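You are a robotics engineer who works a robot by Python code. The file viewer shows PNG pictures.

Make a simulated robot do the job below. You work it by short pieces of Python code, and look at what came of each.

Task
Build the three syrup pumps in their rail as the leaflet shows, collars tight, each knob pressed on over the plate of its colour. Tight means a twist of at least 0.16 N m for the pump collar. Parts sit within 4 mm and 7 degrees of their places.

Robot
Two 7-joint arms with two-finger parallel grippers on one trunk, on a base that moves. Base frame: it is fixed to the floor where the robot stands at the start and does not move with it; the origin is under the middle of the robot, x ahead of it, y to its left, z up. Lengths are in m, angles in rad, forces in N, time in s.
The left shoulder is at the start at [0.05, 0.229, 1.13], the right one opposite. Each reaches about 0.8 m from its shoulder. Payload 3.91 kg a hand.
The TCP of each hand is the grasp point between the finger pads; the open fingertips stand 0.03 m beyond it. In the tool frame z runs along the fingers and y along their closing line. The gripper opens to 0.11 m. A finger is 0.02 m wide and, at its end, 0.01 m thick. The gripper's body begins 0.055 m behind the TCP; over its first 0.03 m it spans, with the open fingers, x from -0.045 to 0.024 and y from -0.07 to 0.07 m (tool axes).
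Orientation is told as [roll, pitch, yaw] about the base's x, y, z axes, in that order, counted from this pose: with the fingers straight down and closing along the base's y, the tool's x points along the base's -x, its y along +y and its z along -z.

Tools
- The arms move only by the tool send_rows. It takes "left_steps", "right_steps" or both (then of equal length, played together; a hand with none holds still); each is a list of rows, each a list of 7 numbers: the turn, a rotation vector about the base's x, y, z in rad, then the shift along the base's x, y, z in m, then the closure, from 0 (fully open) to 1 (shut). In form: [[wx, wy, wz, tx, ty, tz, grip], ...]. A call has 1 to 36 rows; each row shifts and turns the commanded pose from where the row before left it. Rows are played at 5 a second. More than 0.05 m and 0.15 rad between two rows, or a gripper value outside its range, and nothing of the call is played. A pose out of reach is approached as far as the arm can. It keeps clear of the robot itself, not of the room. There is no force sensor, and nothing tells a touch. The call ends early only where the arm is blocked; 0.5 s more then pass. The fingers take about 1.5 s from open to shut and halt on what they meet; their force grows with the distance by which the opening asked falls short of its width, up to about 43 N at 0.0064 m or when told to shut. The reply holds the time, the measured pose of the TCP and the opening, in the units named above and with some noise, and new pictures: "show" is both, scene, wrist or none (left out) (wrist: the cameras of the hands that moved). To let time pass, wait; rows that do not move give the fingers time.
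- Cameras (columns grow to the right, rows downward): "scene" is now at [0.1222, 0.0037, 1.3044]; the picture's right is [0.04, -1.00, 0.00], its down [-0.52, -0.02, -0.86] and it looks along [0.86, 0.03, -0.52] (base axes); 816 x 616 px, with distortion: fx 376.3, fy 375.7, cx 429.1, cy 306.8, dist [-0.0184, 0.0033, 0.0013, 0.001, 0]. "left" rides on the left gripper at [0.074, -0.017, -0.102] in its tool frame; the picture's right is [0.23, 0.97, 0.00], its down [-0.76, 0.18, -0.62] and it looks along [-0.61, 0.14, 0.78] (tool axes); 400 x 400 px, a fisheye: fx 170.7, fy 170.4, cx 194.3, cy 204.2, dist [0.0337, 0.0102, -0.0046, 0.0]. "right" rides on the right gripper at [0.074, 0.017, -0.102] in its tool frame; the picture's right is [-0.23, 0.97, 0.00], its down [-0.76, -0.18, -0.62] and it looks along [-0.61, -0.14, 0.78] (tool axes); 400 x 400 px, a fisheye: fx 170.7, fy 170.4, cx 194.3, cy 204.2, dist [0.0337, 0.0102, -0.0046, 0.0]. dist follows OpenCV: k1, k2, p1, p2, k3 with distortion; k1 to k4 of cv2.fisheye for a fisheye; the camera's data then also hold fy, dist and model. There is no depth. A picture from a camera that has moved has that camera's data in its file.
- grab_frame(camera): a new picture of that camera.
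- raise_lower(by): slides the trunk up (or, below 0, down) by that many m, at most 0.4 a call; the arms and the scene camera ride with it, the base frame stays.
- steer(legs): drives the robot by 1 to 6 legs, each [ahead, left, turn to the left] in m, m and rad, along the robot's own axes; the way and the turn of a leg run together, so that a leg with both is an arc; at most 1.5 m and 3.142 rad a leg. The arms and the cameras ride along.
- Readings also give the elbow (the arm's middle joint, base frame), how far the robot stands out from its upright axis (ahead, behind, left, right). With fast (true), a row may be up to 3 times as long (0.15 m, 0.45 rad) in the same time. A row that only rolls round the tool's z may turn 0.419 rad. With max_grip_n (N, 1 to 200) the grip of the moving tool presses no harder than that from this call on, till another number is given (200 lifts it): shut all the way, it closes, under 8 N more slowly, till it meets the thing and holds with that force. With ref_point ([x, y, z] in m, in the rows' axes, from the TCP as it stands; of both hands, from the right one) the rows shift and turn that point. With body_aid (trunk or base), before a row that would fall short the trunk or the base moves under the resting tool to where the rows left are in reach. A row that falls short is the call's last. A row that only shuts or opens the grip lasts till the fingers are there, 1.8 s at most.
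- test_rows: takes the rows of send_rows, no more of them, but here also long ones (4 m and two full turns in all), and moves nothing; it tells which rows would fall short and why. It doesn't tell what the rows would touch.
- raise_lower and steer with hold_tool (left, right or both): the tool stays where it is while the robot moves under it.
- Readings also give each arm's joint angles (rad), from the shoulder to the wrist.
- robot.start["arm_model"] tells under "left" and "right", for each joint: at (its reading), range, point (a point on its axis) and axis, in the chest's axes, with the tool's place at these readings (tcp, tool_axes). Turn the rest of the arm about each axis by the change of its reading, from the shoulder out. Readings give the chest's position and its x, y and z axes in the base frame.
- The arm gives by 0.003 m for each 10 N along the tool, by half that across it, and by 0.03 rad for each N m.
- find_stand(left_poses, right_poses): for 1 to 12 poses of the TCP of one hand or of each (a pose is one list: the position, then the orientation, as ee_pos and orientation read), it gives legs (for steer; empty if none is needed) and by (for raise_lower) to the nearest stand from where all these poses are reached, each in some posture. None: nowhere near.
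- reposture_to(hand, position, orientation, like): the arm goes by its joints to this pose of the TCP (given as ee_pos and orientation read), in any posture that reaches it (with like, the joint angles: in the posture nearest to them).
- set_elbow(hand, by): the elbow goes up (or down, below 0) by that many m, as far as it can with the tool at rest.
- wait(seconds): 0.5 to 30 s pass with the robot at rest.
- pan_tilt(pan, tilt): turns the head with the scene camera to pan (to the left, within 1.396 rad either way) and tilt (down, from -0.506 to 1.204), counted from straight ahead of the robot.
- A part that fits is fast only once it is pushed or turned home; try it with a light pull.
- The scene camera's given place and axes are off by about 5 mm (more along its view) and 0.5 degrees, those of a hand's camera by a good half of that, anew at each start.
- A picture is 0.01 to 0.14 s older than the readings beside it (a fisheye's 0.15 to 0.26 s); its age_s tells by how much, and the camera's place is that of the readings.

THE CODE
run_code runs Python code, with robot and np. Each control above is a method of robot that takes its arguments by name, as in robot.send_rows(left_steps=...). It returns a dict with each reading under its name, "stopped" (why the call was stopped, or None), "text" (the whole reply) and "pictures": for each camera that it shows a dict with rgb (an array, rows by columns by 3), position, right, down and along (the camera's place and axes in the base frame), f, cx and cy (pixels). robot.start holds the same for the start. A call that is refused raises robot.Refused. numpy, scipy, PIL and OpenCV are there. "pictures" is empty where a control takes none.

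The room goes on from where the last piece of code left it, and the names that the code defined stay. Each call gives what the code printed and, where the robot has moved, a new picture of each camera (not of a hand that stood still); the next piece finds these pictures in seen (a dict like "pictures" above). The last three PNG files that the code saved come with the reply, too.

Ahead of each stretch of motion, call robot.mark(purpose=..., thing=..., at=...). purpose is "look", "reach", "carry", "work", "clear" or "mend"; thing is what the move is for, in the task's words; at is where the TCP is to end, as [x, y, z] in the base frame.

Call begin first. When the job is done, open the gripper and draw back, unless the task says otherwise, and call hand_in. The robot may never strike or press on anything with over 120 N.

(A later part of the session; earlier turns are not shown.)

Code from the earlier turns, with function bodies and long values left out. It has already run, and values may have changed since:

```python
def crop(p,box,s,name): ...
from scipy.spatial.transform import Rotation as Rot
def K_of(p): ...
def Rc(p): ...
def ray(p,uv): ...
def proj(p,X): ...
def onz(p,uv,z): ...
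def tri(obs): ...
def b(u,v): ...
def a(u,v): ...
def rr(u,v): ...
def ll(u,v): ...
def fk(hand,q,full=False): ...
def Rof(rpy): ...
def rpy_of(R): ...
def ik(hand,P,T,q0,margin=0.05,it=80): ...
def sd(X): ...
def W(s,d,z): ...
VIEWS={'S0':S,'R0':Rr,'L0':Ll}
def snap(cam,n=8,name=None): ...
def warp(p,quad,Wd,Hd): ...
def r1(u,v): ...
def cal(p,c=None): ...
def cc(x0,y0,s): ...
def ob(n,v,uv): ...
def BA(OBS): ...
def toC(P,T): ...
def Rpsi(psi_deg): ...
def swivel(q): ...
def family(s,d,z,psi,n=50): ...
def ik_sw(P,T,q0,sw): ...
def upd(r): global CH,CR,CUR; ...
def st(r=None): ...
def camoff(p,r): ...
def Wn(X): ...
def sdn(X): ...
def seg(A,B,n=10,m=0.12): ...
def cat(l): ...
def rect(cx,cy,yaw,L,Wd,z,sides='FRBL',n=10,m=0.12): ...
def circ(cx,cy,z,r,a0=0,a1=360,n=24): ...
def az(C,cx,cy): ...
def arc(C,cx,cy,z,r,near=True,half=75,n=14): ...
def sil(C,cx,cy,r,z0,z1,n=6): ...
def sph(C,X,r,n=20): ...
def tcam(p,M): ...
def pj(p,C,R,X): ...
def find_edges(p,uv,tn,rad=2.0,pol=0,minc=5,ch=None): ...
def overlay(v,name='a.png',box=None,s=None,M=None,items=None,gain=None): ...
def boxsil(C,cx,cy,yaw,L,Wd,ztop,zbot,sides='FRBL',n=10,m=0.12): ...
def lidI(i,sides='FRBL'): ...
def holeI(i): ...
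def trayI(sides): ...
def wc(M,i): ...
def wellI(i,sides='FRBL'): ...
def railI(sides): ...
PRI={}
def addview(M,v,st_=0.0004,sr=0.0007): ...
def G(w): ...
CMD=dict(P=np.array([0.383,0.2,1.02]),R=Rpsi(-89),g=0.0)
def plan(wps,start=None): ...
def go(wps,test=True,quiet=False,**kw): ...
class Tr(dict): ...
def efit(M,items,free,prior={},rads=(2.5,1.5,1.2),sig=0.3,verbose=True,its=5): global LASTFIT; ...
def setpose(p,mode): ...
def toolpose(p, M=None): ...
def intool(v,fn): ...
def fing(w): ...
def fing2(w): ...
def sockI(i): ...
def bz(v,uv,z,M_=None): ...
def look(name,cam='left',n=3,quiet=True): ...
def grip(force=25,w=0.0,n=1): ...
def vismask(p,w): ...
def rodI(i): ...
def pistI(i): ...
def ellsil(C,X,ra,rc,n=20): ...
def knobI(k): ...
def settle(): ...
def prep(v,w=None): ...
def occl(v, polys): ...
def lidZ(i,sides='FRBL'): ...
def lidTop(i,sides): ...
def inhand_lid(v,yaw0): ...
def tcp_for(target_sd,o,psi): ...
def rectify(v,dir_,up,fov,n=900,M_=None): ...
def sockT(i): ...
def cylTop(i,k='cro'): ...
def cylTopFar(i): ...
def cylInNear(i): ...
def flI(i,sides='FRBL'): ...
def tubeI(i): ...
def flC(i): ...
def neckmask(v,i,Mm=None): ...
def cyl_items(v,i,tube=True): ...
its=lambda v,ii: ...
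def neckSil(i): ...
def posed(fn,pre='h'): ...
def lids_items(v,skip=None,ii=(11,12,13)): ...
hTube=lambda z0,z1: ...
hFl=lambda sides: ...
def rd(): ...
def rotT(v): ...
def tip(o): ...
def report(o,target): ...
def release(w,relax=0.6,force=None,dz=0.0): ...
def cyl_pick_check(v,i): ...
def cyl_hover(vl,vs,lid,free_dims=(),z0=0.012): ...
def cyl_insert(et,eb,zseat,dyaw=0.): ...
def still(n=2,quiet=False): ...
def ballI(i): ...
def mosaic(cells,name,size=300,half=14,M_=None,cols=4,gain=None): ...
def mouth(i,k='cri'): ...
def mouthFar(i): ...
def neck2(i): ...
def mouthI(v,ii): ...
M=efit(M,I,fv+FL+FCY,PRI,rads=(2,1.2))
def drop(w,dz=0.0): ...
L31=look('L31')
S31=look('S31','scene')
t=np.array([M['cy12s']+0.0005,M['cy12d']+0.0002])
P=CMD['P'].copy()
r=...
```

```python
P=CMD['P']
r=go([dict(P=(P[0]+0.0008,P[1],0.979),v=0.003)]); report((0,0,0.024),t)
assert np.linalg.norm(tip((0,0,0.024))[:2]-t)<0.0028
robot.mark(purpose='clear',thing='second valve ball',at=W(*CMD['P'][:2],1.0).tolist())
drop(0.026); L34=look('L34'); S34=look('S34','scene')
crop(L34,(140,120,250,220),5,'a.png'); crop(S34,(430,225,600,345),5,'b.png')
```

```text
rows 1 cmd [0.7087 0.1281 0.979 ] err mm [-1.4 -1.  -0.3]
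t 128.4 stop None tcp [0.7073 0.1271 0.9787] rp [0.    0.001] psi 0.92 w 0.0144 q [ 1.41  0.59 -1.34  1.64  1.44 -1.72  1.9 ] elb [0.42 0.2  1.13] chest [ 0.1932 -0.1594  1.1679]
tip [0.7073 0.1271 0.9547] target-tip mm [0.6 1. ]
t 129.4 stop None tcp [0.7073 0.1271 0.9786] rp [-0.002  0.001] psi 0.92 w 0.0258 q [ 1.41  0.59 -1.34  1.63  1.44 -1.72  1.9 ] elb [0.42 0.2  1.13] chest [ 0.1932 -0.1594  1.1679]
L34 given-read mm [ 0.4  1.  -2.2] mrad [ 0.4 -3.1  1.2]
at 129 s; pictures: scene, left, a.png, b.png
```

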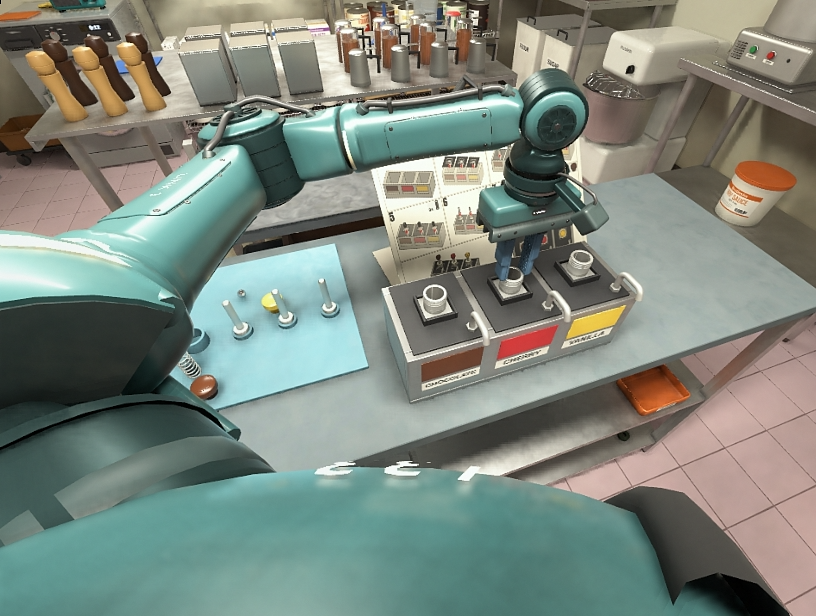

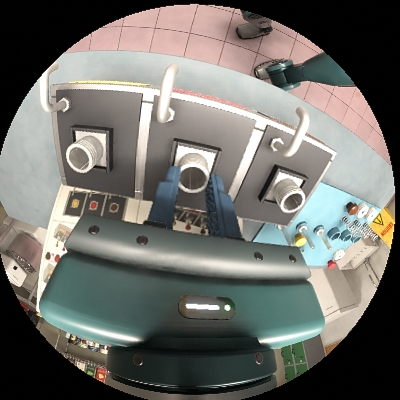

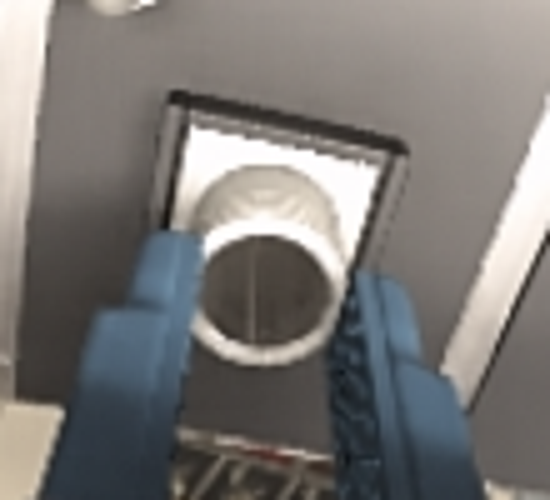

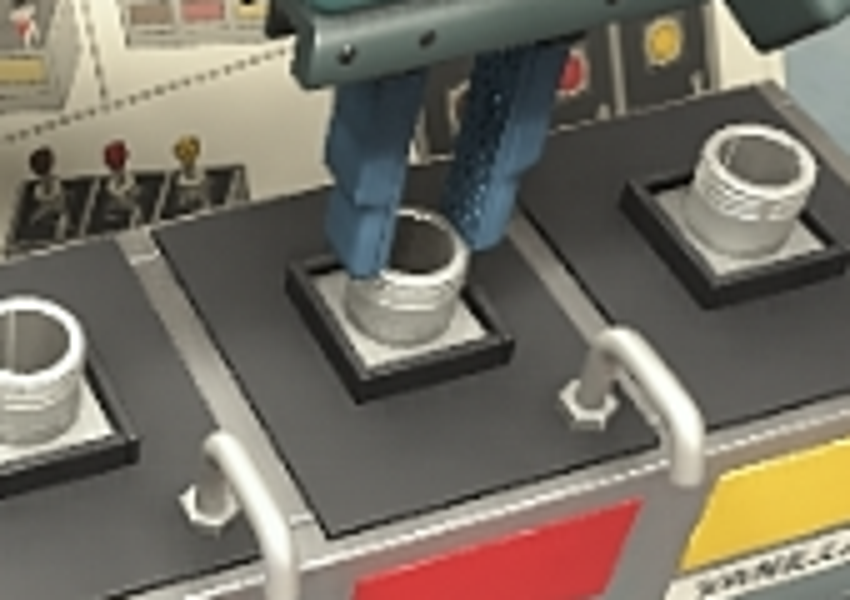

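```python
prep('L34'); prep('L31')
def viewfix(v,items,Mm=None,st_=0.003,sr=0.001,verbose=False):
    Mx=dict(M if Mm is None else Mm); fv=addview(Mx,v,st_,sr); Mx=efit(Mx,items,fv,PRI,rads=(3,1.5,1.2),verbose=verbose); return Mx
for v in ('L20','L21','L22','L24','L25','L27','L28','L30','L31','L33','L34'):
    p=VIEWS[v]; Mx=viewfix(v,lids_items(v))
    g=sdn(p['given']['position'])-sdn(p['position']); c=p['cmd']['P']-sd(p['read']['left_ee_pos'])
    print(v,'true-read',(np.array([Mx[v+'_%d'%i] for i in range(3)])*1e3).round(1),'given-read',(g*1e3).round(1),'cmd-read',(c*1e3).round(1))
```

```text
L20 true-read [ 0.2 -0.1  0.5] given-read [-0.8 -0.3  1.2] cmd-read [-0.8  2.  -1. ]
L21 true-read [-0.5 -0.7  0.3] given-read [-0.8 -1.   0.8] cmd-read [-0.8 -0.2 -0.7]
L22 true-read [ 1.1 -1.1  0.1] given-read [-1.  -0.3  0.2] cmd-read [ 2.3 -1.4 -3. ]
L24 true-read [ 0.6 -0.6  0.3] given-read [-0.2  0.4  0.3] cmd-read [ 2.4  0.3 -1. ]
L25 true-read [0.1 0.3 0.8] given-read [ 0.8  0.8 -0.3] cmd-read [ 0.3  0.9 -2.9]
L27 true-read [ 0.2 -0.8  0.7] given-read [ 0.6 -0.2  0.1] cmd-read [ 2.7 -0.5 -1.1]
L28 true-read [-0.5  0.4  0.3] given-read [ 0.1  0.7 -1. ] cmd-read [ 0.2  1.3 -2.9]
L30 true-read [ 0.7 -0.4 -0.6] given-read [ 0.2 -0.9 -1.4] cmd-read [1.5 1.  0.4]
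L31 true-read [ 0.8 -0.6 -0.5] given-read [ 0.2 -0.9 -1.5] cmd-read [1.6 0.8 0.3]
L33 true-read [ 1.7 -1.  -0.4] given-read [ 1.9 -1.2 -0.6] cmd-read [ 3.2 -0.5 -0.3]
L34 true-read [0.  0.3 1.1] given-read [-0.9 -0.5  2.2] cmd-read [1.4 1.  0.4]
at 129 s; pictures: none, as the robot has not moved
```

```python
t=np.array([M['b2s']+0.0003,M['b2d']+0.0005])
robot.mark(purpose='reach',thing='third valve ball',at=W(t[0],t[1],0.8295).tolist())
P=CMD['P']
r=go([dict(P=(P[0],P[1],1.005),b=0.012),dict(P=(0.47,0.17,1.005),w=0.033,b=0.08),dict(P=(t[0],t[1],0.94),b=0.025),dict(P=(t[0],t[1],0.86),v=0.03,b=0.005),dict(P=(t[0],t[1],0.8295),v=0.012)])
still(); L35=look('L35'); prep('L35')
overlay('L35','a.png',(130,110,260,230),6,M,[('L35',ballI(2),{})])
```

```text
rows 20 cmd [0.2906 0.3637 0.8295] err mm [-1.8 -0.  -0.8]
t 133.9 stop None tcp [0.2888 0.3637 0.8287] rp [0.    0.003] psi 0.98 w 0.0351 q [ 0.98  1.59 -1.48  1.48  1.64 -1.08  0.75] elb [0.12 0.15 1.16] chest [ 0.1911 -0.1598  1.1676]
after rest: err mm [-1.8 -0.  -0.8] rp [0.0, 0.003]
L35 given-read mm [ 0.3  2.2 -0.8] mrad [ 0.2  2.1 -0.3]
a.png (130, 110, 260, 230) 6
at 134 s; pictures: scene, left, a.png
```

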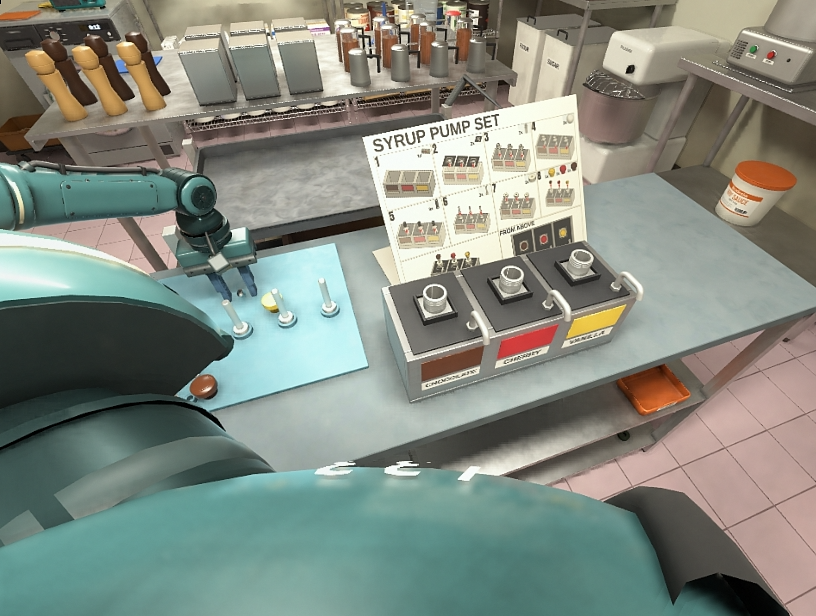

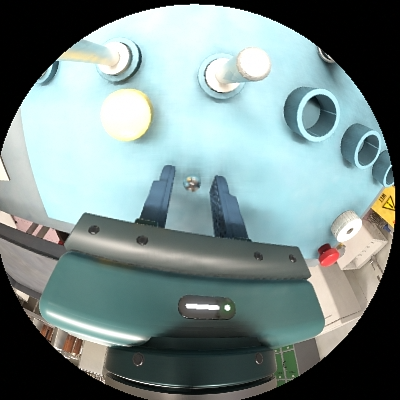

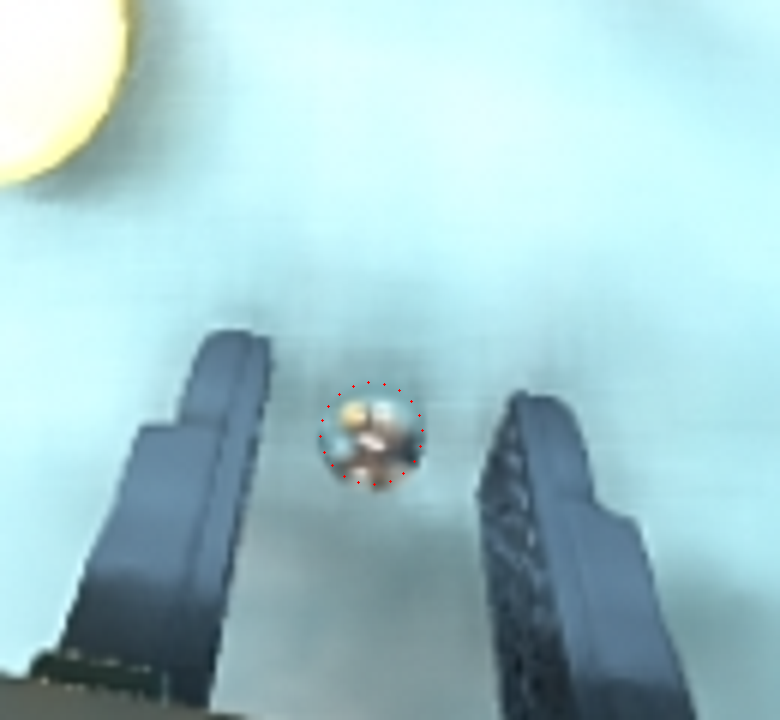

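```python
r=grip(12); assert 0.013<r['left_width']<0.018
t=np.array([M['cy11s']+0.0015,M['cy11d']+0.0002]); robot.mark(purpose='carry',thing='third valve ball',at=W(t[0],t[1],0.98).tolist())
P=CMD['P'].copy()
r=go([dict(P=(P[0],P[1],0.87),v=0.02,b=0.005),dict(P=(P[0],P[1],0.95),b=0.025),dict(P=(0.45,0.19,1.005),b=0.08),dict(P=(t[0],t[1],1.01),b=0.012),dict(P=(t[0],t[1],0.980),v=0.012)])
still(); L36=look('L36'); prep('L36')
Mx=viewfix('L36',lids_items('L36',None,(11,12))); P_,R_=toolpose(L36,Mx); print('axis-ball mm',((np.array([M['cy11s'],M['cy11d']])-(P_+R_@[0,0,0.025])[:2])*1e3).round(1),P_)
overlay('L36','a.png',(140,120,250,220),7,Mx,[('L36',mouth(11),{}),('L36',intool('L36',lambda M,C:sph(C,(0,0,0.025),0.0075)),{})])
```

```text
t 136.2 stop None tcp [0.2888 0.3637 0.8287] rp [0.    0.003] psi 0.98 w 0.0149 q [ 0.98  1.59 -1.48  1.48  1.64 -1.08  0.75] elb [0.12 0.15 1.16] chest [ 0.1911 -0.1598  1.1676]
rows 18 cmd [0.5929 0.1266 0.98  ] err mm [-1.4  0.9  0.3]
t 140.3 stop None tcp [0.5915 0.1275 0.9803] rp [0.    0.002] psi 0.98 w 0.0149 q [ 1.26  0.94 -1.2   2.05  1.47 -1.76  1.96] elb [0.31 0.22 1.11] chest [ 0.1911 -0.1598  1.1676]
after rest: err mm [-1.4  0.7  0.2] rp [0.0, 0.002]
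L36 given-read mm [ 0.4 -0.  -0.2] mrad [ 0.5 -0.6  0.4]
axis-ball mm [ 0.2 -0.9] [0.5912 0.1273 0.9803]
a.png (140, 120, 250, 220) 7
at 141 s; pictures: scene, left, a.png
```

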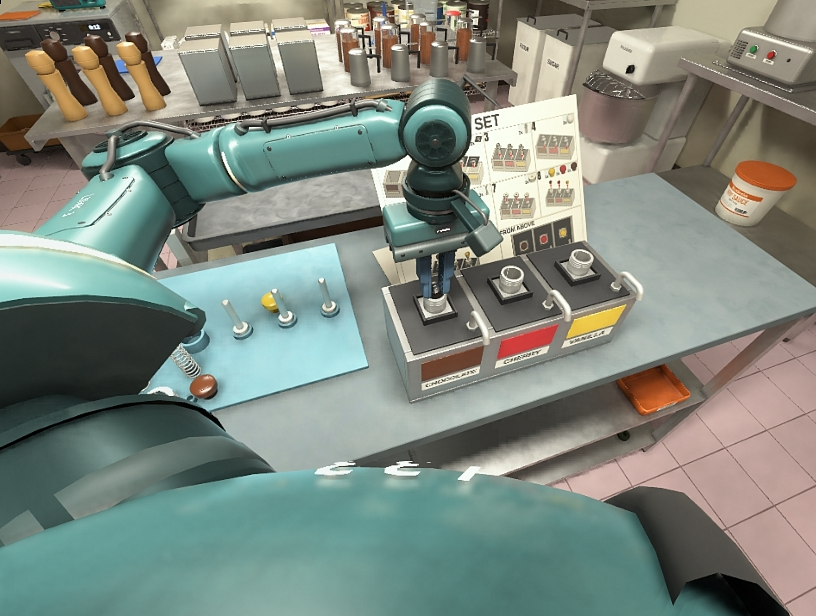

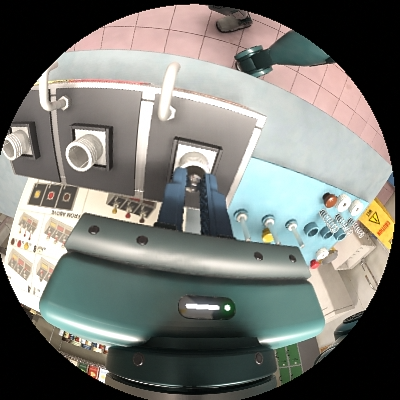

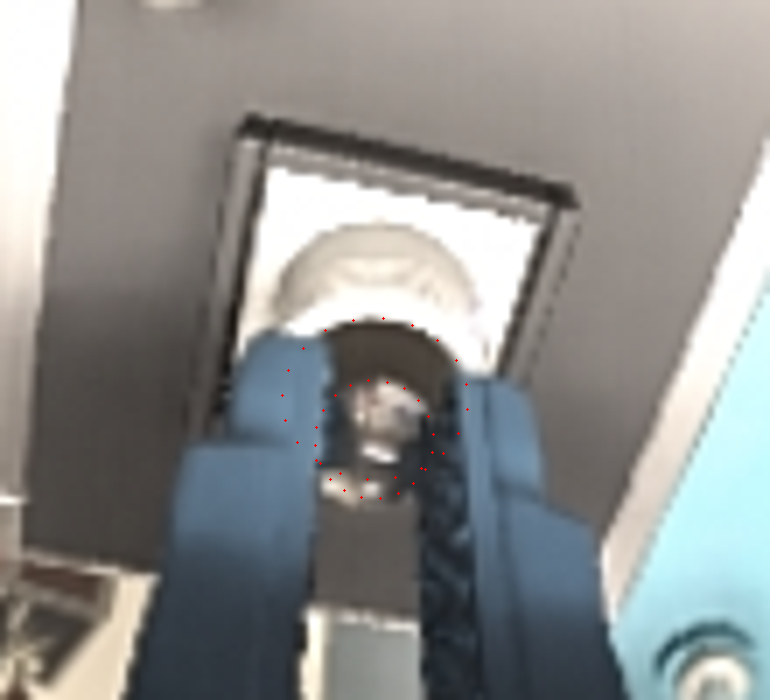

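```python
robot.mark(purpose='clear',thing='third valve ball',at=W(*CMD['P'][:2],1.0).tolist())
drop(0.028); L37=look('L37'); S37=look('S37','scene'); prep('L37')
crop(L37,(140,120,250,220),5,'b.png')
M.update(sp1s=0.0652,sp1d=0.2075,sp2s=0.1405,sp2d=0.209,sp3s=0.2162,sp3d=0.2105,spz=0.868,spr=0.0112,spb=0.797)
def sprI(i): 
    def f(M,C):
        s_,d_=M['sp%ds'%i],M['sp%dd'%i]
        return cat([arc(C,s_,d_,M['spz']-0.001,M['spr'],False,90,12),arc(C,s_,d_,M['spb']+0.001,M['spr'],True,60,6),sil(C,s_,d_,M['spr'],M['spb']+0.005,M['spz']-0.005,6)])
    return f
cells=[('L18',sprI(3)),('L18',sprI(2)),('L18',sprI(1)),('L23',sprI(3)),('L23',sprI(2)),('L23',sprI(1)),('L26',sprI(3)),('L26',sprI(2)),('L26',sprI(1)),('L3',sprI(3)),('S0',sprI(1)),('S0',sprI(2))]
fv=addview(M,'L23',0.0007,0.001)+addview(M,'L26',0.0007,0.001)
M=efit(M,[(v,f,{}) for v,f in cells],['sp%d%s'%(i,k) for i in (1,2,3) for k in 'sd']+['spz','spr','spb']+fv,PRI,rads=(2,1.2))
mosaic(cells,'a.png',half=28)
```

```text
t 141.7 stop None tcp [0.5914 0.1274 0.9802] rp [0.    0.002] psi 0.98 w 0.0274 q [ 1.26  0.94 -1.2   2.05  1.47 -1.76  1.96] elb [0.31 0.22 1.11] chest [ 0.1911 -0.1598  1.1676]
L37 given-read mm [ 0.6 -0.1 -0.2] mrad [ 0.5 -0.6  0.3]
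sp1s=0.0653(0.1) sp1d=0.2096(0.1) sp2s=0.1410(0.1) sp2d=0.2107(0.1) sp3s=0.2167(0.1) sp3d=0.2119(0.1) spz=0.8684(0.2) spr=0.0107(0.0) spb=0.7999(0.2)
cost 154.7 med px {'L18': (0.23, 88), 'L23': (0.24, 79), 'L26': (0.41, 77), 'L3': (0.21, 29), 'S0': (0.12, 59)}
   L23 [ 1.   0.2  0.7  0.2 -0.7 -0.1]
   L26 [ 1.   0.1  2.1  0.1 -0.9  1. ]
at 142 s; pictures: scene, left, b.png, a.png
```

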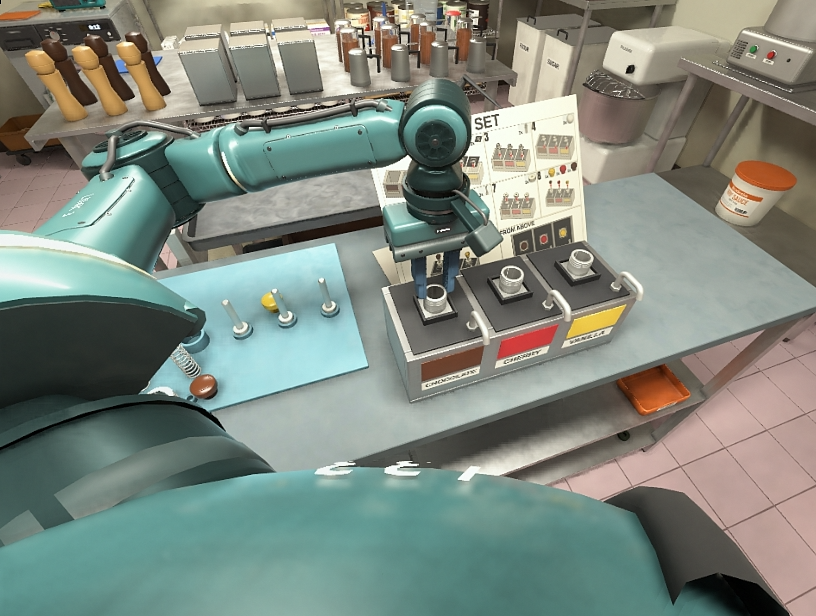

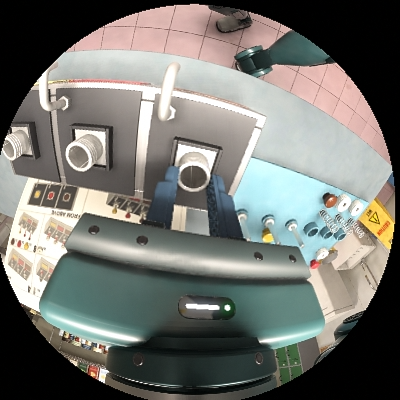

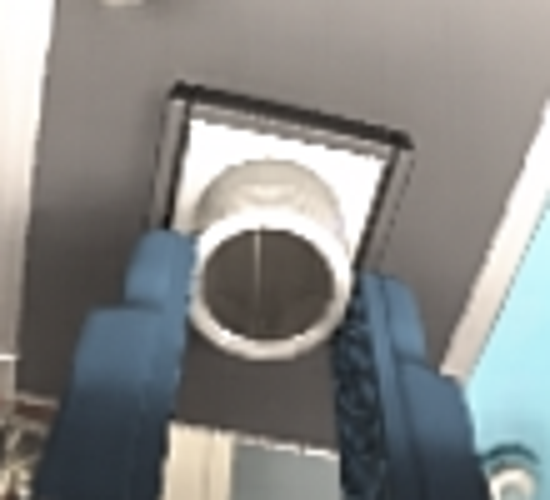

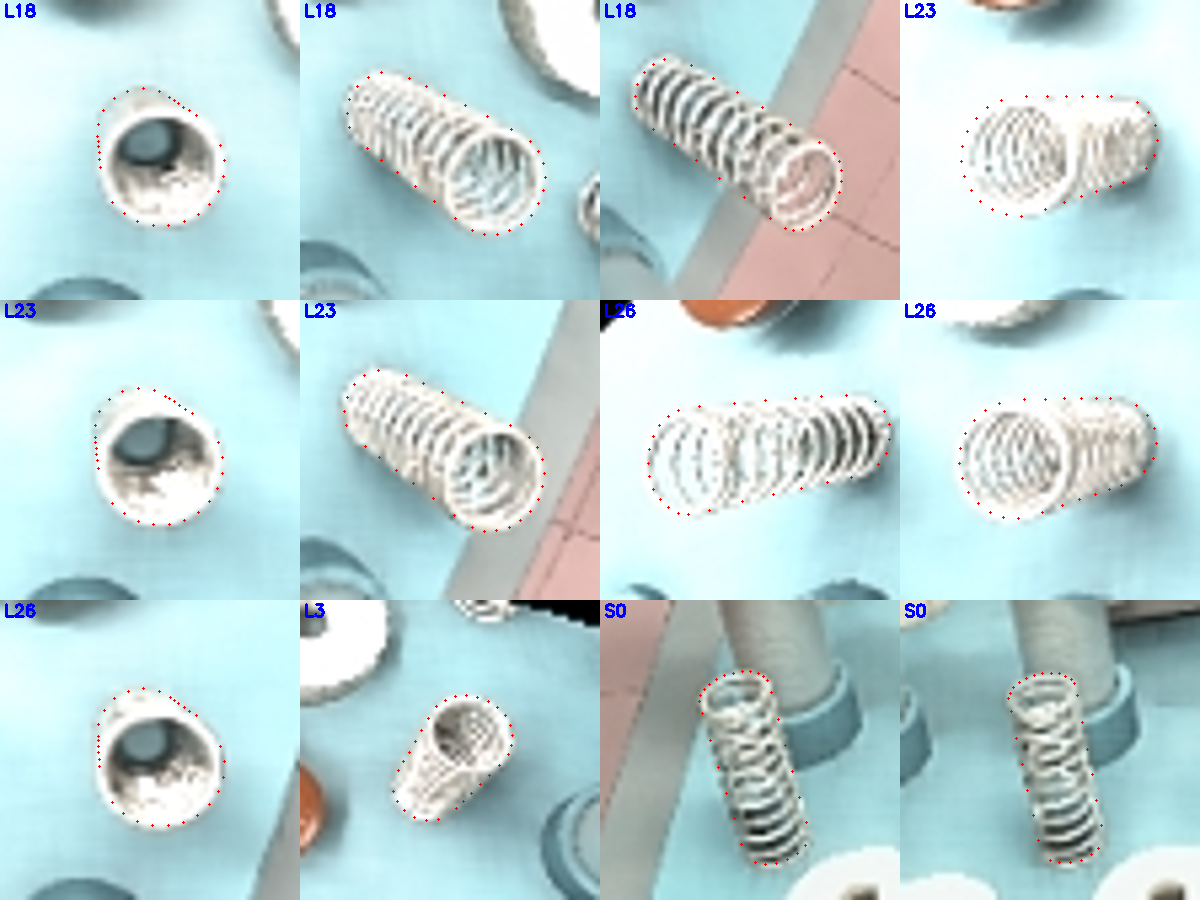

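```python
def reach_spring(i,nm,name):
    t=np.array([M['sp%ds'%i],M['sp%dd'%i]-0.0004])
    robot.mark(purpose='reach',thing=nm,at=W(t[0],t[1],0.878).tolist())
    P=CMD['P']
    go([dict(P=(P[0],P[1],1.005),b=0.012),dict(P=(0.47,0.15,1.005),w=0.038,b=0.06),dict(P=(t[0],t[1],0.96),b=0.022),dict(P=(t[0],t[1],0.878),v=0.018)])
    still(); look(name); prep(name)
    Mx=efit(M,[(name,sprTop(i),{})],['sp%ds'%i,'sp%dd'%i,'spz'],{'spz':0.0007},rads=(3,1.5,1.2))
    P_,R_=toolpose(VIEWS[name]); o=R_.T@(np.array([Mx['sp%ds'%i],Mx['sp%dd'%i],Mx['spz']])-P_); print('in tool mm',(o*1e3).round(1))
    overlay(name,'a.png',(140,110,250,220),8,Mx,[(name,sprI(i),{})]); return o
def sprTop(i):
    def f(M,C):
        s_,d_=M['sp%ds'%i],M['sp%dd'%i]
        return cat([arc(C,s_,d_,M['spz']-0.001,M['spr'],False,90,14),sil(C,s_,d_,M['spr'],M['spz']-0.04,M['spz']-0.005,6)])
    return f
o=reach_spring(3,'pump spring','L38')
```

```text
rows 17 cmd [0.2167 0.2115 0.878 ] err mm [-1.2 -1.3 -0.6]
t 145.6 stop None tcp [0.2155 0.2102 0.8774] rp [ 0.002 -0.003] psi 0.81 w 0.0378 q [ 1.16  2.14 -1.73  2.13  1.49 -1.02  0.88] elb [0.04 0.03 1.23] chest [ 0.1924 -0.1605  1.1667]
after rest: err mm [-1.1 -1.5 -0.5] rp [0.002, -0.003]
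L38 given-read mm [ 0.   0.7 -0.8] mrad [ 0.9  1.2 -2.6]
sp3s=0.2157(0.1) sp3d=0.2117(0.5) spz=0.8675(0.6)
cost 12.6 med px {'L38': (0.15, 25)}
in tool mm [-1.7 -0.1 10. ]
a.png (140, 110, 250, 220) 8
at 146 s; pictures: scene, left, a.png
```

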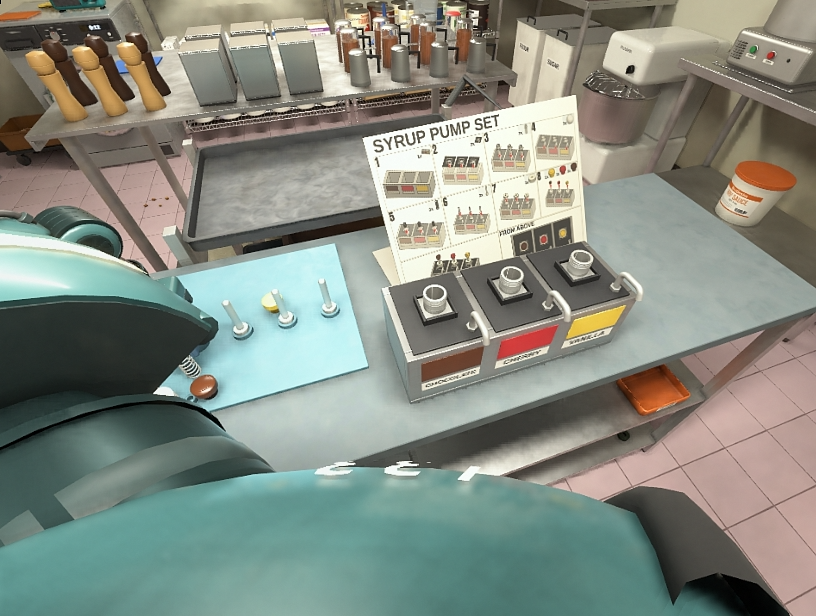

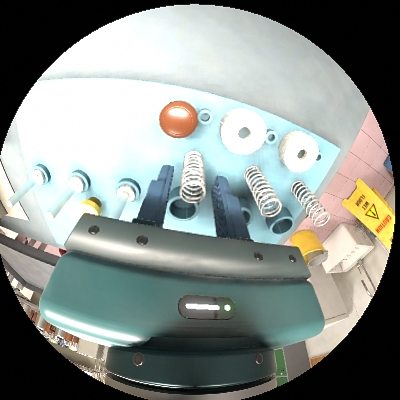

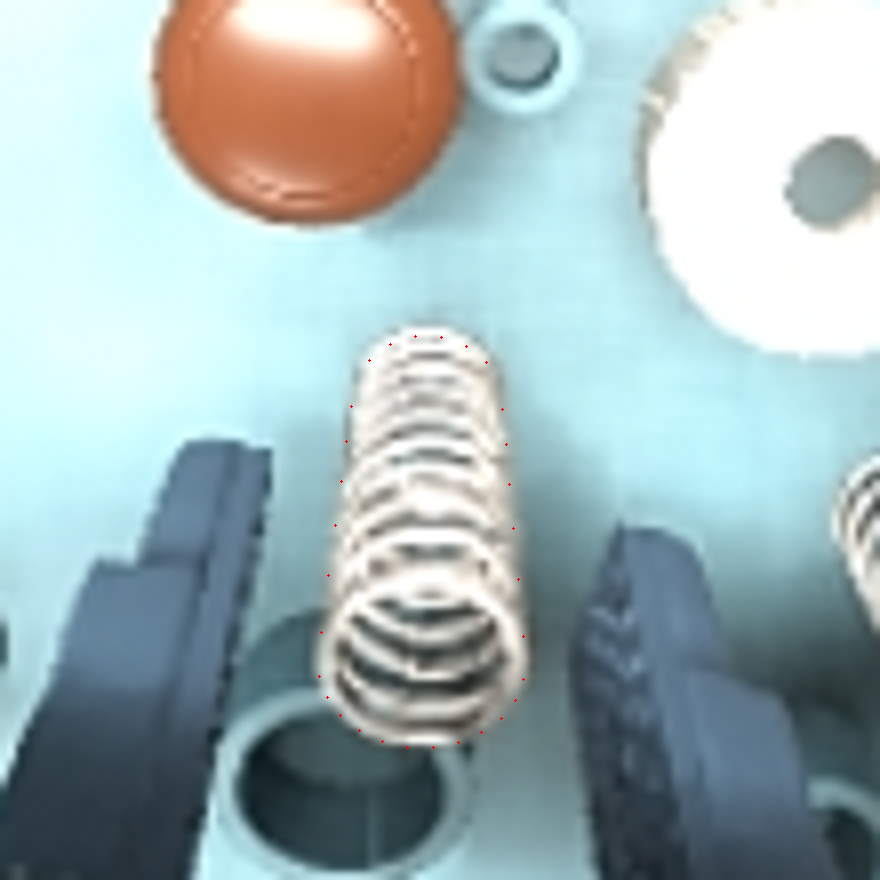

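```python
BIAS={11:np.array([0.0013,0.0]),12:np.array([0.0014,0.0006]),13:np.array([0.0003,0.0012])}
def carry_spring(o,j,nm,nl,ns):
    r=grip(10); assert 0.018<r['left_width']<0.024
    t=tcp_for((M['cy%ds'%j],M['cy%dd'%j]),(o[0],0),1.0)+BIAS[j]; robot.mark(purpose='carry',thing=nm,at=W(t[0],t[1],0.981).tolist())
    P=CMD['P'].copy()
    go([dict(P=(P[0],P[1],0.91),v=0.012,b=0.005),dict(P=(P[0],P[1],1.0),b=0.03),dict(P=(0.47,0.15,1.06),b=0.08),dict(P=(t[0],t[1],1.062),b=0.012),dict(P=(t[0],t[1],1.035),v=0.012)])
    still(); look(nl,n=4); look(ns,'scene'); prep(nl)
M['splen']=0.0715
hSprTop=posed(lambda M,C:arc(C,0,0,-0.001,M['spr'],False,70,10)); hSprBot=posed(lambda M,C:arc(C,0,0,-M['splen']+0.001,M['spr'],True,70,10)); hSprSil=lambda z0,z1:posed(lambda M,C:sil(C,0,0,M['spr'],z0,z1,10))
def scene_fix(vl,vs,j,bodyr,z0,z1,Mm=None):
    # places of both cameras from the lids and necks in view; the part in hand is masked out
    Mx=dict(M if Mm is None else Mm); P,R=toolpose(VIEWS[vl])
    body=np.r_[circ(P[0],P[1],P[2]-z1,bodyr)[0],circ(P[0],P[1],P[2]-z0,bodyr)[0]]; hand=np.r_[rect(P[0],P[1],0,0.06,0.03,P[2]-0.03,m=0)[0],rect(P[0],P[1],0,0.07,0.03,P[2]+0.06,m=0)[0]]
    ml=occl(vl,[body]); ms=occl(vs,[body,hand])
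    fv=addview(Mx,vl,0.0012,0.0015)+addview(Mx,vs,0.002,0.002); fl=['l%d%s'%(i,k) for k in 'sd' for i in (11,12,13)]
    Mx=efit(Mx,lids_items(vl,ml)+lids_items(vs,ms),fv+fl,dict(PRI,**{k:0.0004 for k in fl}),rads=(2.5,1.2),verbose=False)
    print('lids',[round(Mx[k],4) for k in fl],'view',(np.array([Mx[vl+'_%d'%i] for i in range(6)])*1e3).round(1))
    return Mx,ml,ms
def spring_hover(vl,vs,j,o):
    Mx,ml,ms=scene_fix(vl,vs,j,0.0115,0.008,0.082)
    ks=['cy%ds'%j,'cy%dd'%j]
    Mx=efit(Mx,[(vl,neck2(j),{}),(vl,mouth(j),{'mask':ml}),(vs,neck2(j),{}),(vs,mouth(j),{'mask':ms}),(vs,mouthFar(j),{'mask':ms})],ks,{k:0.0005 for k in ks},rads=(1.5,1.2))
    P,R=toolpose(VIEWS[vl],Mx); X=P+R@np.array([o[0],0,o[2]]); Mx.update(hs=X[0],hd=X[1],hz=X[2],ha=0.,hb=0.)
    I=[(vl,hSprTop,{}),(vl,hSprBot,{}),(vl,hSprSil(-0.068,-0.025),{}),(vs,hSprSil(-0.066,-0.025),{})]
    Mx=efit(Mx,I,['hs','hd','hz','ha','hb'],{'hz':0.0007,'ha':0.01,'hb':0.01},rads=(2,1.5,1.2))
    top=np.array([Mx['hs'],Mx['hd'],Mx['hz']]); bot=top+Rot.from_rotvec([Mx['ha'],Mx['hb'],0]).as_matrix()@[0,0,-Mx['splen']]; L=np.array([Mx[k] for k in ks])
    print('top in tool',((R.T@(top-P))*1e3).round(1),'bot in tool',((R.T@(bot-P))*1e3).round(1),'axis-top',((L-top[:2])*1e3).round(1),'axis-bot',((L-bot[:2])*1e3).round(1),'bot z',bot[2].round(4))
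    c=pj(VIEWS[vs],*tcam(VIEWS[vs],Mx),bot[None])[0].astype(int)
    overlay(vl,'a.png',(165,125,230,210),9); overlay(vs,'b.png',(c[0]-30,c[1]-60,c[0]+35,c[1]+25),9)
    return Mx,L-top[:2],L-bot[:2]
carry_spring(o,13,'pump spring','L39','S39')
Mx,et,eb=spring_hover('L39','S39',13,o)
```

```text
t 147.4 stop None tcp [0.2156 0.21   0.8776] rp [ 0.002 -0.003] psi 0.81 w 0.0221 q [ 1.16  2.14 -1.73  2.13  1.49 -1.02  0.88] elb [0.04 0.03 1.23] chest [ 0.1924 -0.1605  1.1667]
rows 24 cmd [0.823  0.1288 1.035 ] err mm [-1.2  0.6 -1.1]
t 152.6 stop None tcp [0.8218 0.1294 1.0339] rp [ 0.003 -0.003] psi 0.81 w 0.0221 q [ 1.63  0.2  -1.46  1.01  1.55 -1.71  1.7 ] elb [0.52 0.14 1.19] chest [ 0.1924 -0.1599  1.1633]
after rest: err mm [-1.3  0.6 -1. ] rp [0.002, -0.003]
L39 given-read mm [ 1.   0.9 -0.5] mrad [ 1.3 -0.3 -2.3]
lids [np.float64(0.592), np.float64(0.7083), np.float64(0.8241), np.float64(0.1263), np.float64(0.1285), np.float64(0.1304)] view [ 0.  -1.3  0.9 -0.1 -1.6  1.4]
cy13s=0.8224(0.2) cy13d=0.1289(0.2)
cost 5.1 med px {'L39': (0.27, 7), 'S39': (0.18, 8)}
hs=0.8217(0.2) hd=0.1301(0.3) hz=1.0243(0.3) ha=-0.0020(4.0) hb=0.0009(4.4)
cost 20.5 med px {'L39': (0.14, 28), 'S39': (0.26, 17)}
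top in tool [-2.1  0.1 10.5] bot in tool [-1.7  0.1 82. ] axis-top [ 0.7 -1.2] axis-bot [ 0.8 -1. ] bot z 0.9528
a.png (165, 125, 230, 210) 9
b.png (np.int64(552), np.int64(191), np.int64(617), np.int64(276)) 9
at 153 s; pictures: scene, left, a.png, b.png
```

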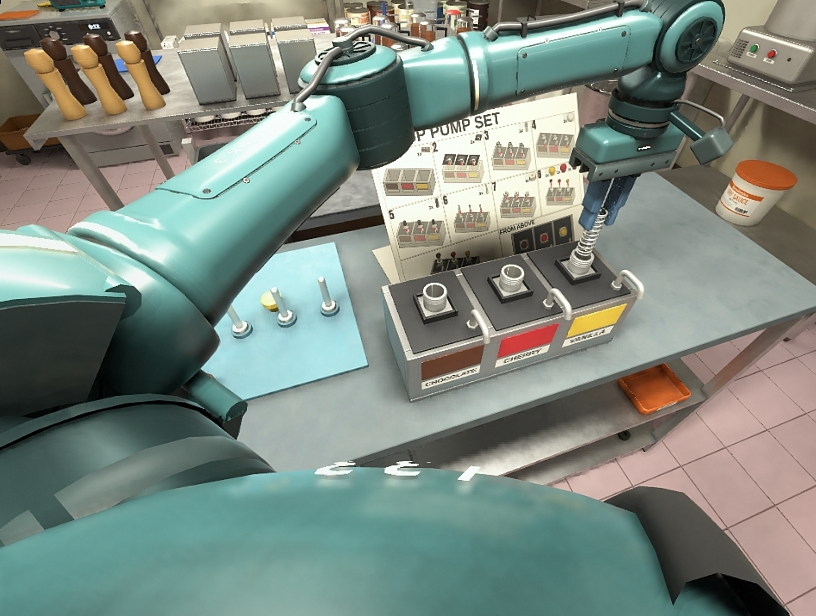

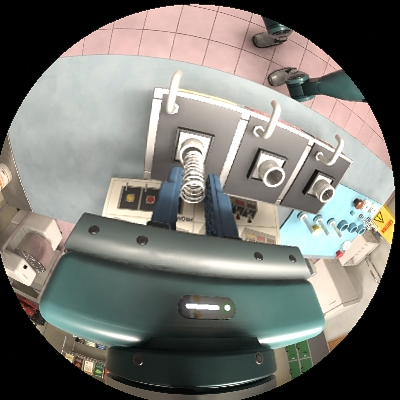

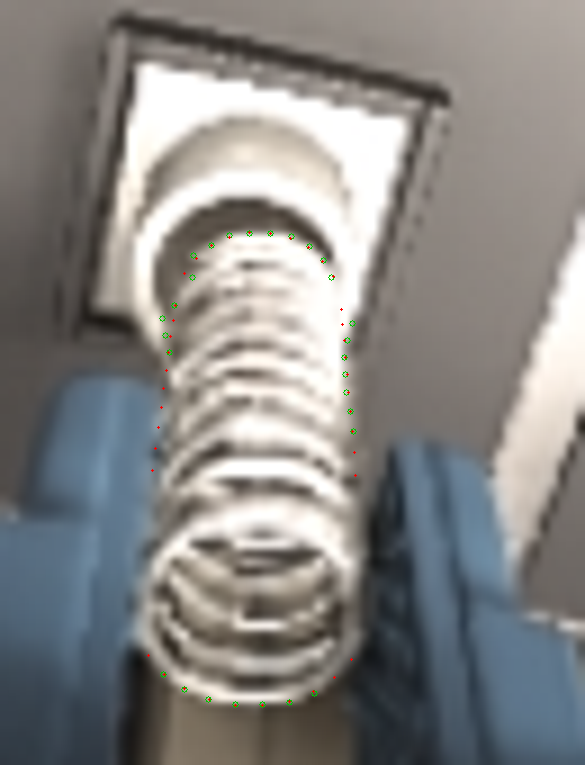

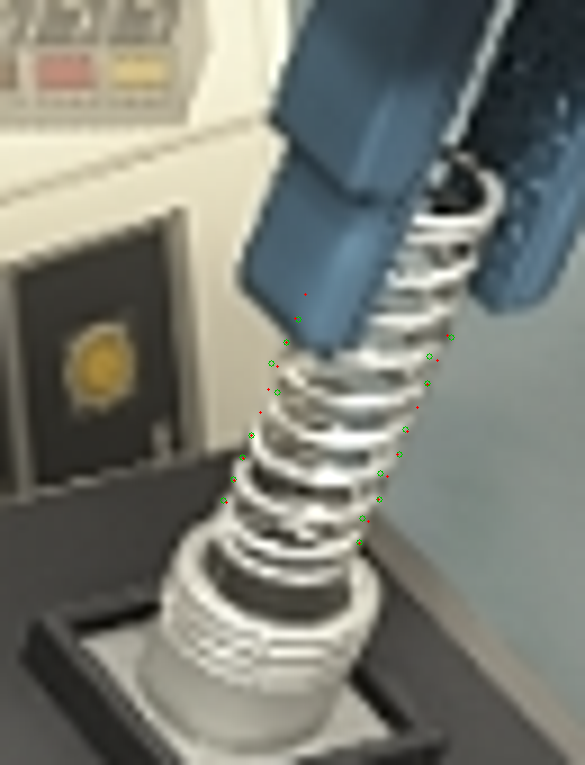

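```python
Pn=CMD['P']+np.r_[eb,0]
r=go([dict(P=Pn+[0,0,-0.002],v=0.003,b=0.001),dict(P=Pn+[0,0,-0.018],v=0.005)])
still(1); L40=look('L40'); S40=look('S40','scene')
crop(L40,(165,125,230,210),9,'a.png'); crop(S40,(552,200,617,285),9,'b.png')
```

```text
rows 5 cmd [0.8239 0.1278 1.017 ] err mm [-0.2  0.3  0.4]
t 154.4 stop None tcp [0.8237 0.128  1.0174] rp [ 0.003 -0.003] psi 0.81 w 0.0221 q [ 1.6   0.2  -1.46  1.01  1.53 -1.68  1.7 ] elb [0.53 0.14 1.17] chest [ 0.1924 -0.1599  1.1633]
after rest: err mm [-0.2  0.2  0.7] rp [0.002, -0.003]
L40 given-read mm [-0.7  1.9  0.1] mrad [ 2.3 -0.6 -3.5]
at 155 s; pictures: scene, left, a.png, b.png
```

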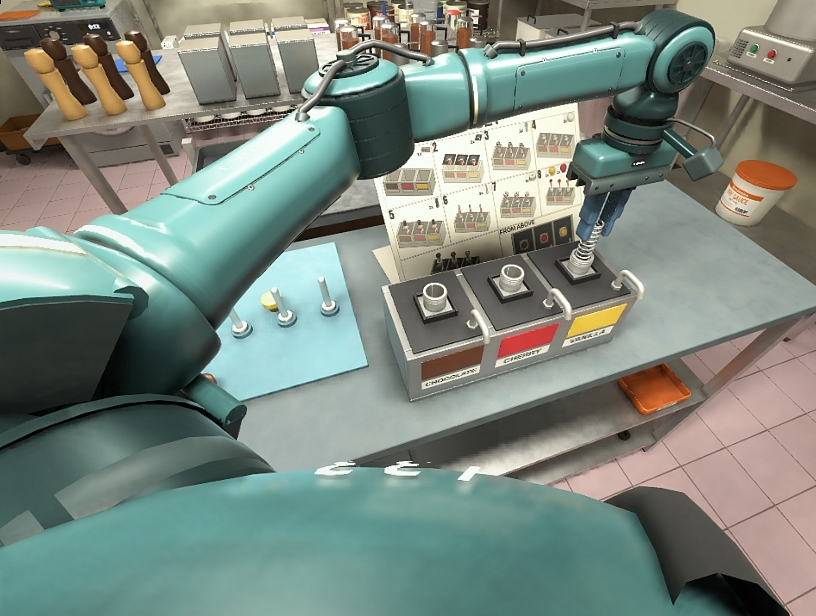

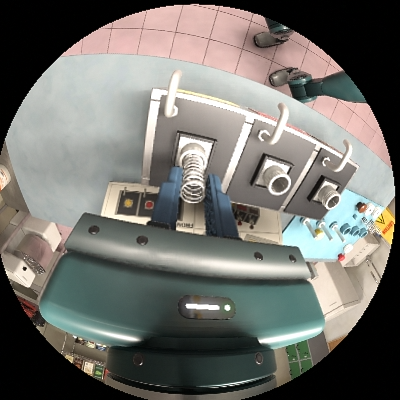

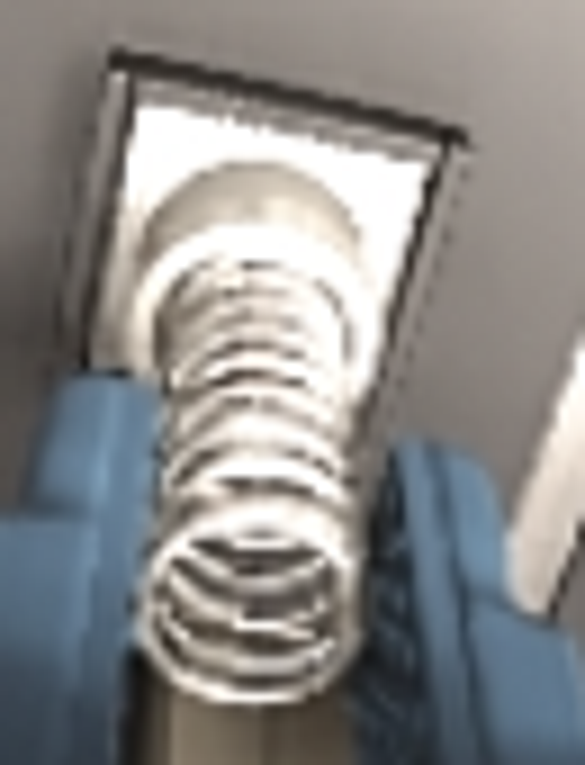

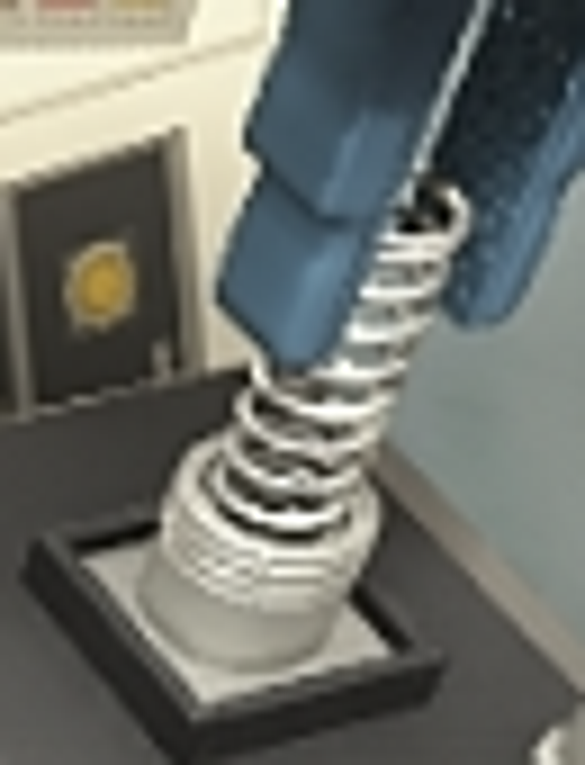

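```python
P=CMD['P']
r=go([dict(P=(P[0],P[1],0.982),v=0.012)])
robot.mark(purpose='clear',thing='pump spring',at=W(*CMD['P'][:2],1.0).tolist())
drop(0.034); L41=look('L41'); S41=look('S41','scene')
crop(L41,(150,130,240,215),8,'a.png'); crop(S41,(545,220,625,300),8,'b.png')
```

```text
rows 4 cmd [0.8239 0.1278 0.982 ] err mm [-0.6 -0.7 -1.2]
t 156.0 stop None tcp [0.8233 0.1271 0.9808] rp [ 0.002 -0.003] psi 0.81 w 0.0221 q [ 1.52  0.21 -1.48  1.03  1.48 -1.62  1.7 ] elb [0.52 0.14 1.16] chest [ 0.1921 -0.1604  1.1743]
t 156.9 stop None tcp [0.8232 0.1271 0.9809] rp [ 0.002 -0.003] psi 0.81 w 0.0342 q [ 1.52  0.21 -1.48  1.03  1.48 -1.62  1.7 ] elb [0.52 0.14 1.16] chest [ 0.192  -0.1605  1.1743]
L41 given-read mm [-0.8  1.  -0.6] mrad [ 0.9  0.3 -2.4]
at 157 s; pictures: scene, left, a.png, b.png
```

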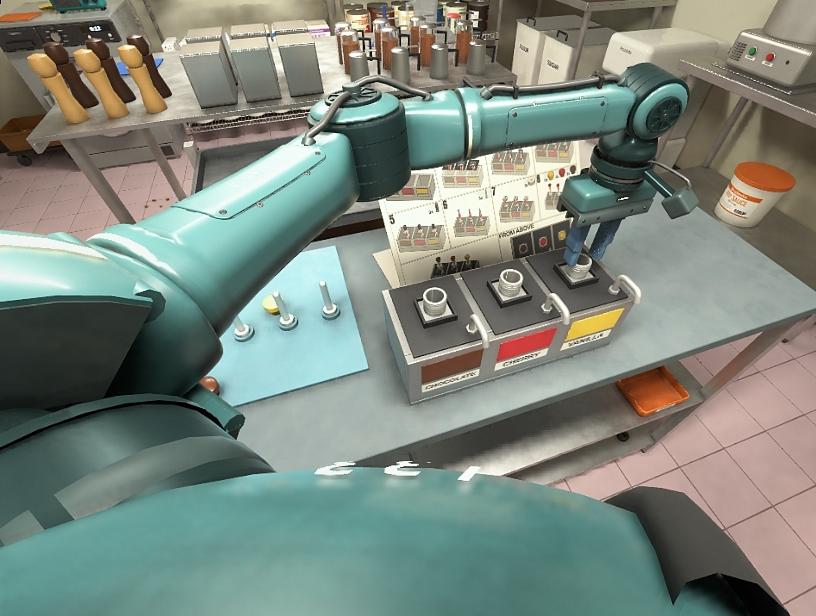

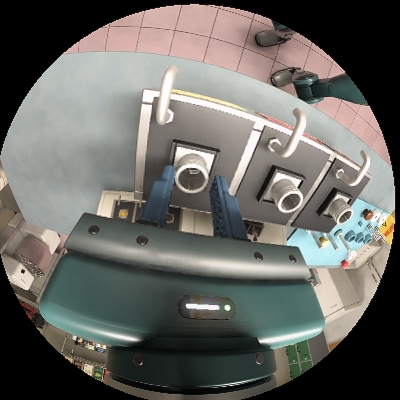

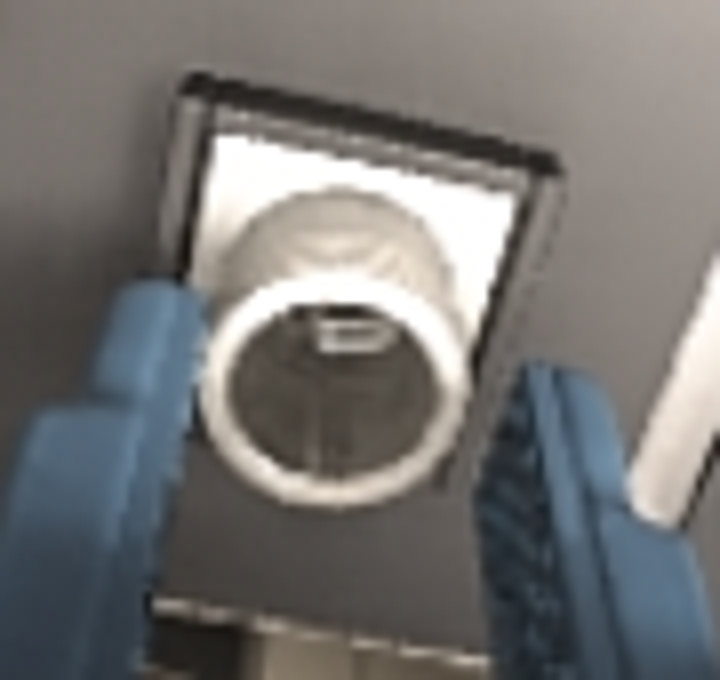

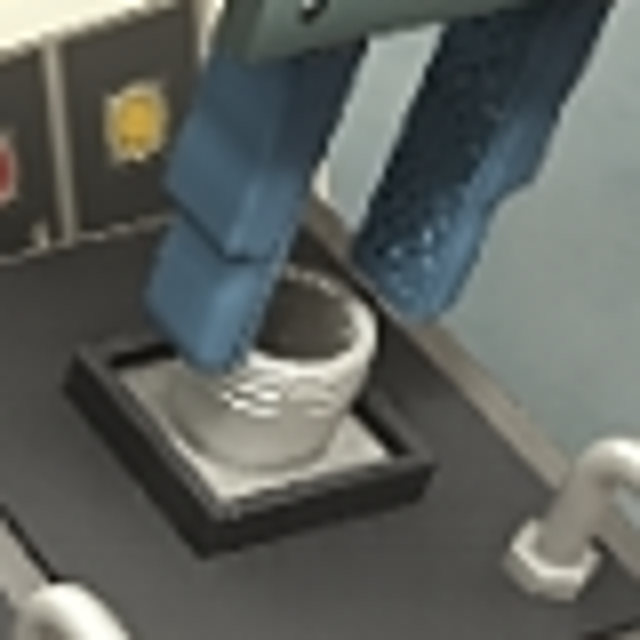

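```python
o=reach_spring(2,'second pump spring','L42')
```

```text
rows 24 cmd [0.141  0.2103 0.878 ] err mm [-0.9 -0.5  0.3]
t 162.1 stop None tcp [0.1401 0.2098 0.8783] rp [ 0.002 -0.001] psi 0.81 w 0.0381 q [ 1.49  2.34 -1.89  2.    1.46 -1.21  0.56] elb [ 0.01 -0.04  1.18] chest [ 0.1913 -0.1596  1.1669]
after rest: err mm [-0.9 -0.7  0.5] rp [0.002, -0.001]
L42 given-read mm [-1.   1.   0.9] mrad [ 3.7 -0.7 -2.4]
sp2s=0.1404(0.1) sp2d=0.2105(0.5) spz=0.8678(0.6)
cost 12.3 med px {'L42': (0.24, 24)}
in tool mm [-0.9 -0.4 10.7]
a.png (140, 110, 250, 220) 8
at 163 s; pictures: scene, left, a.png
```

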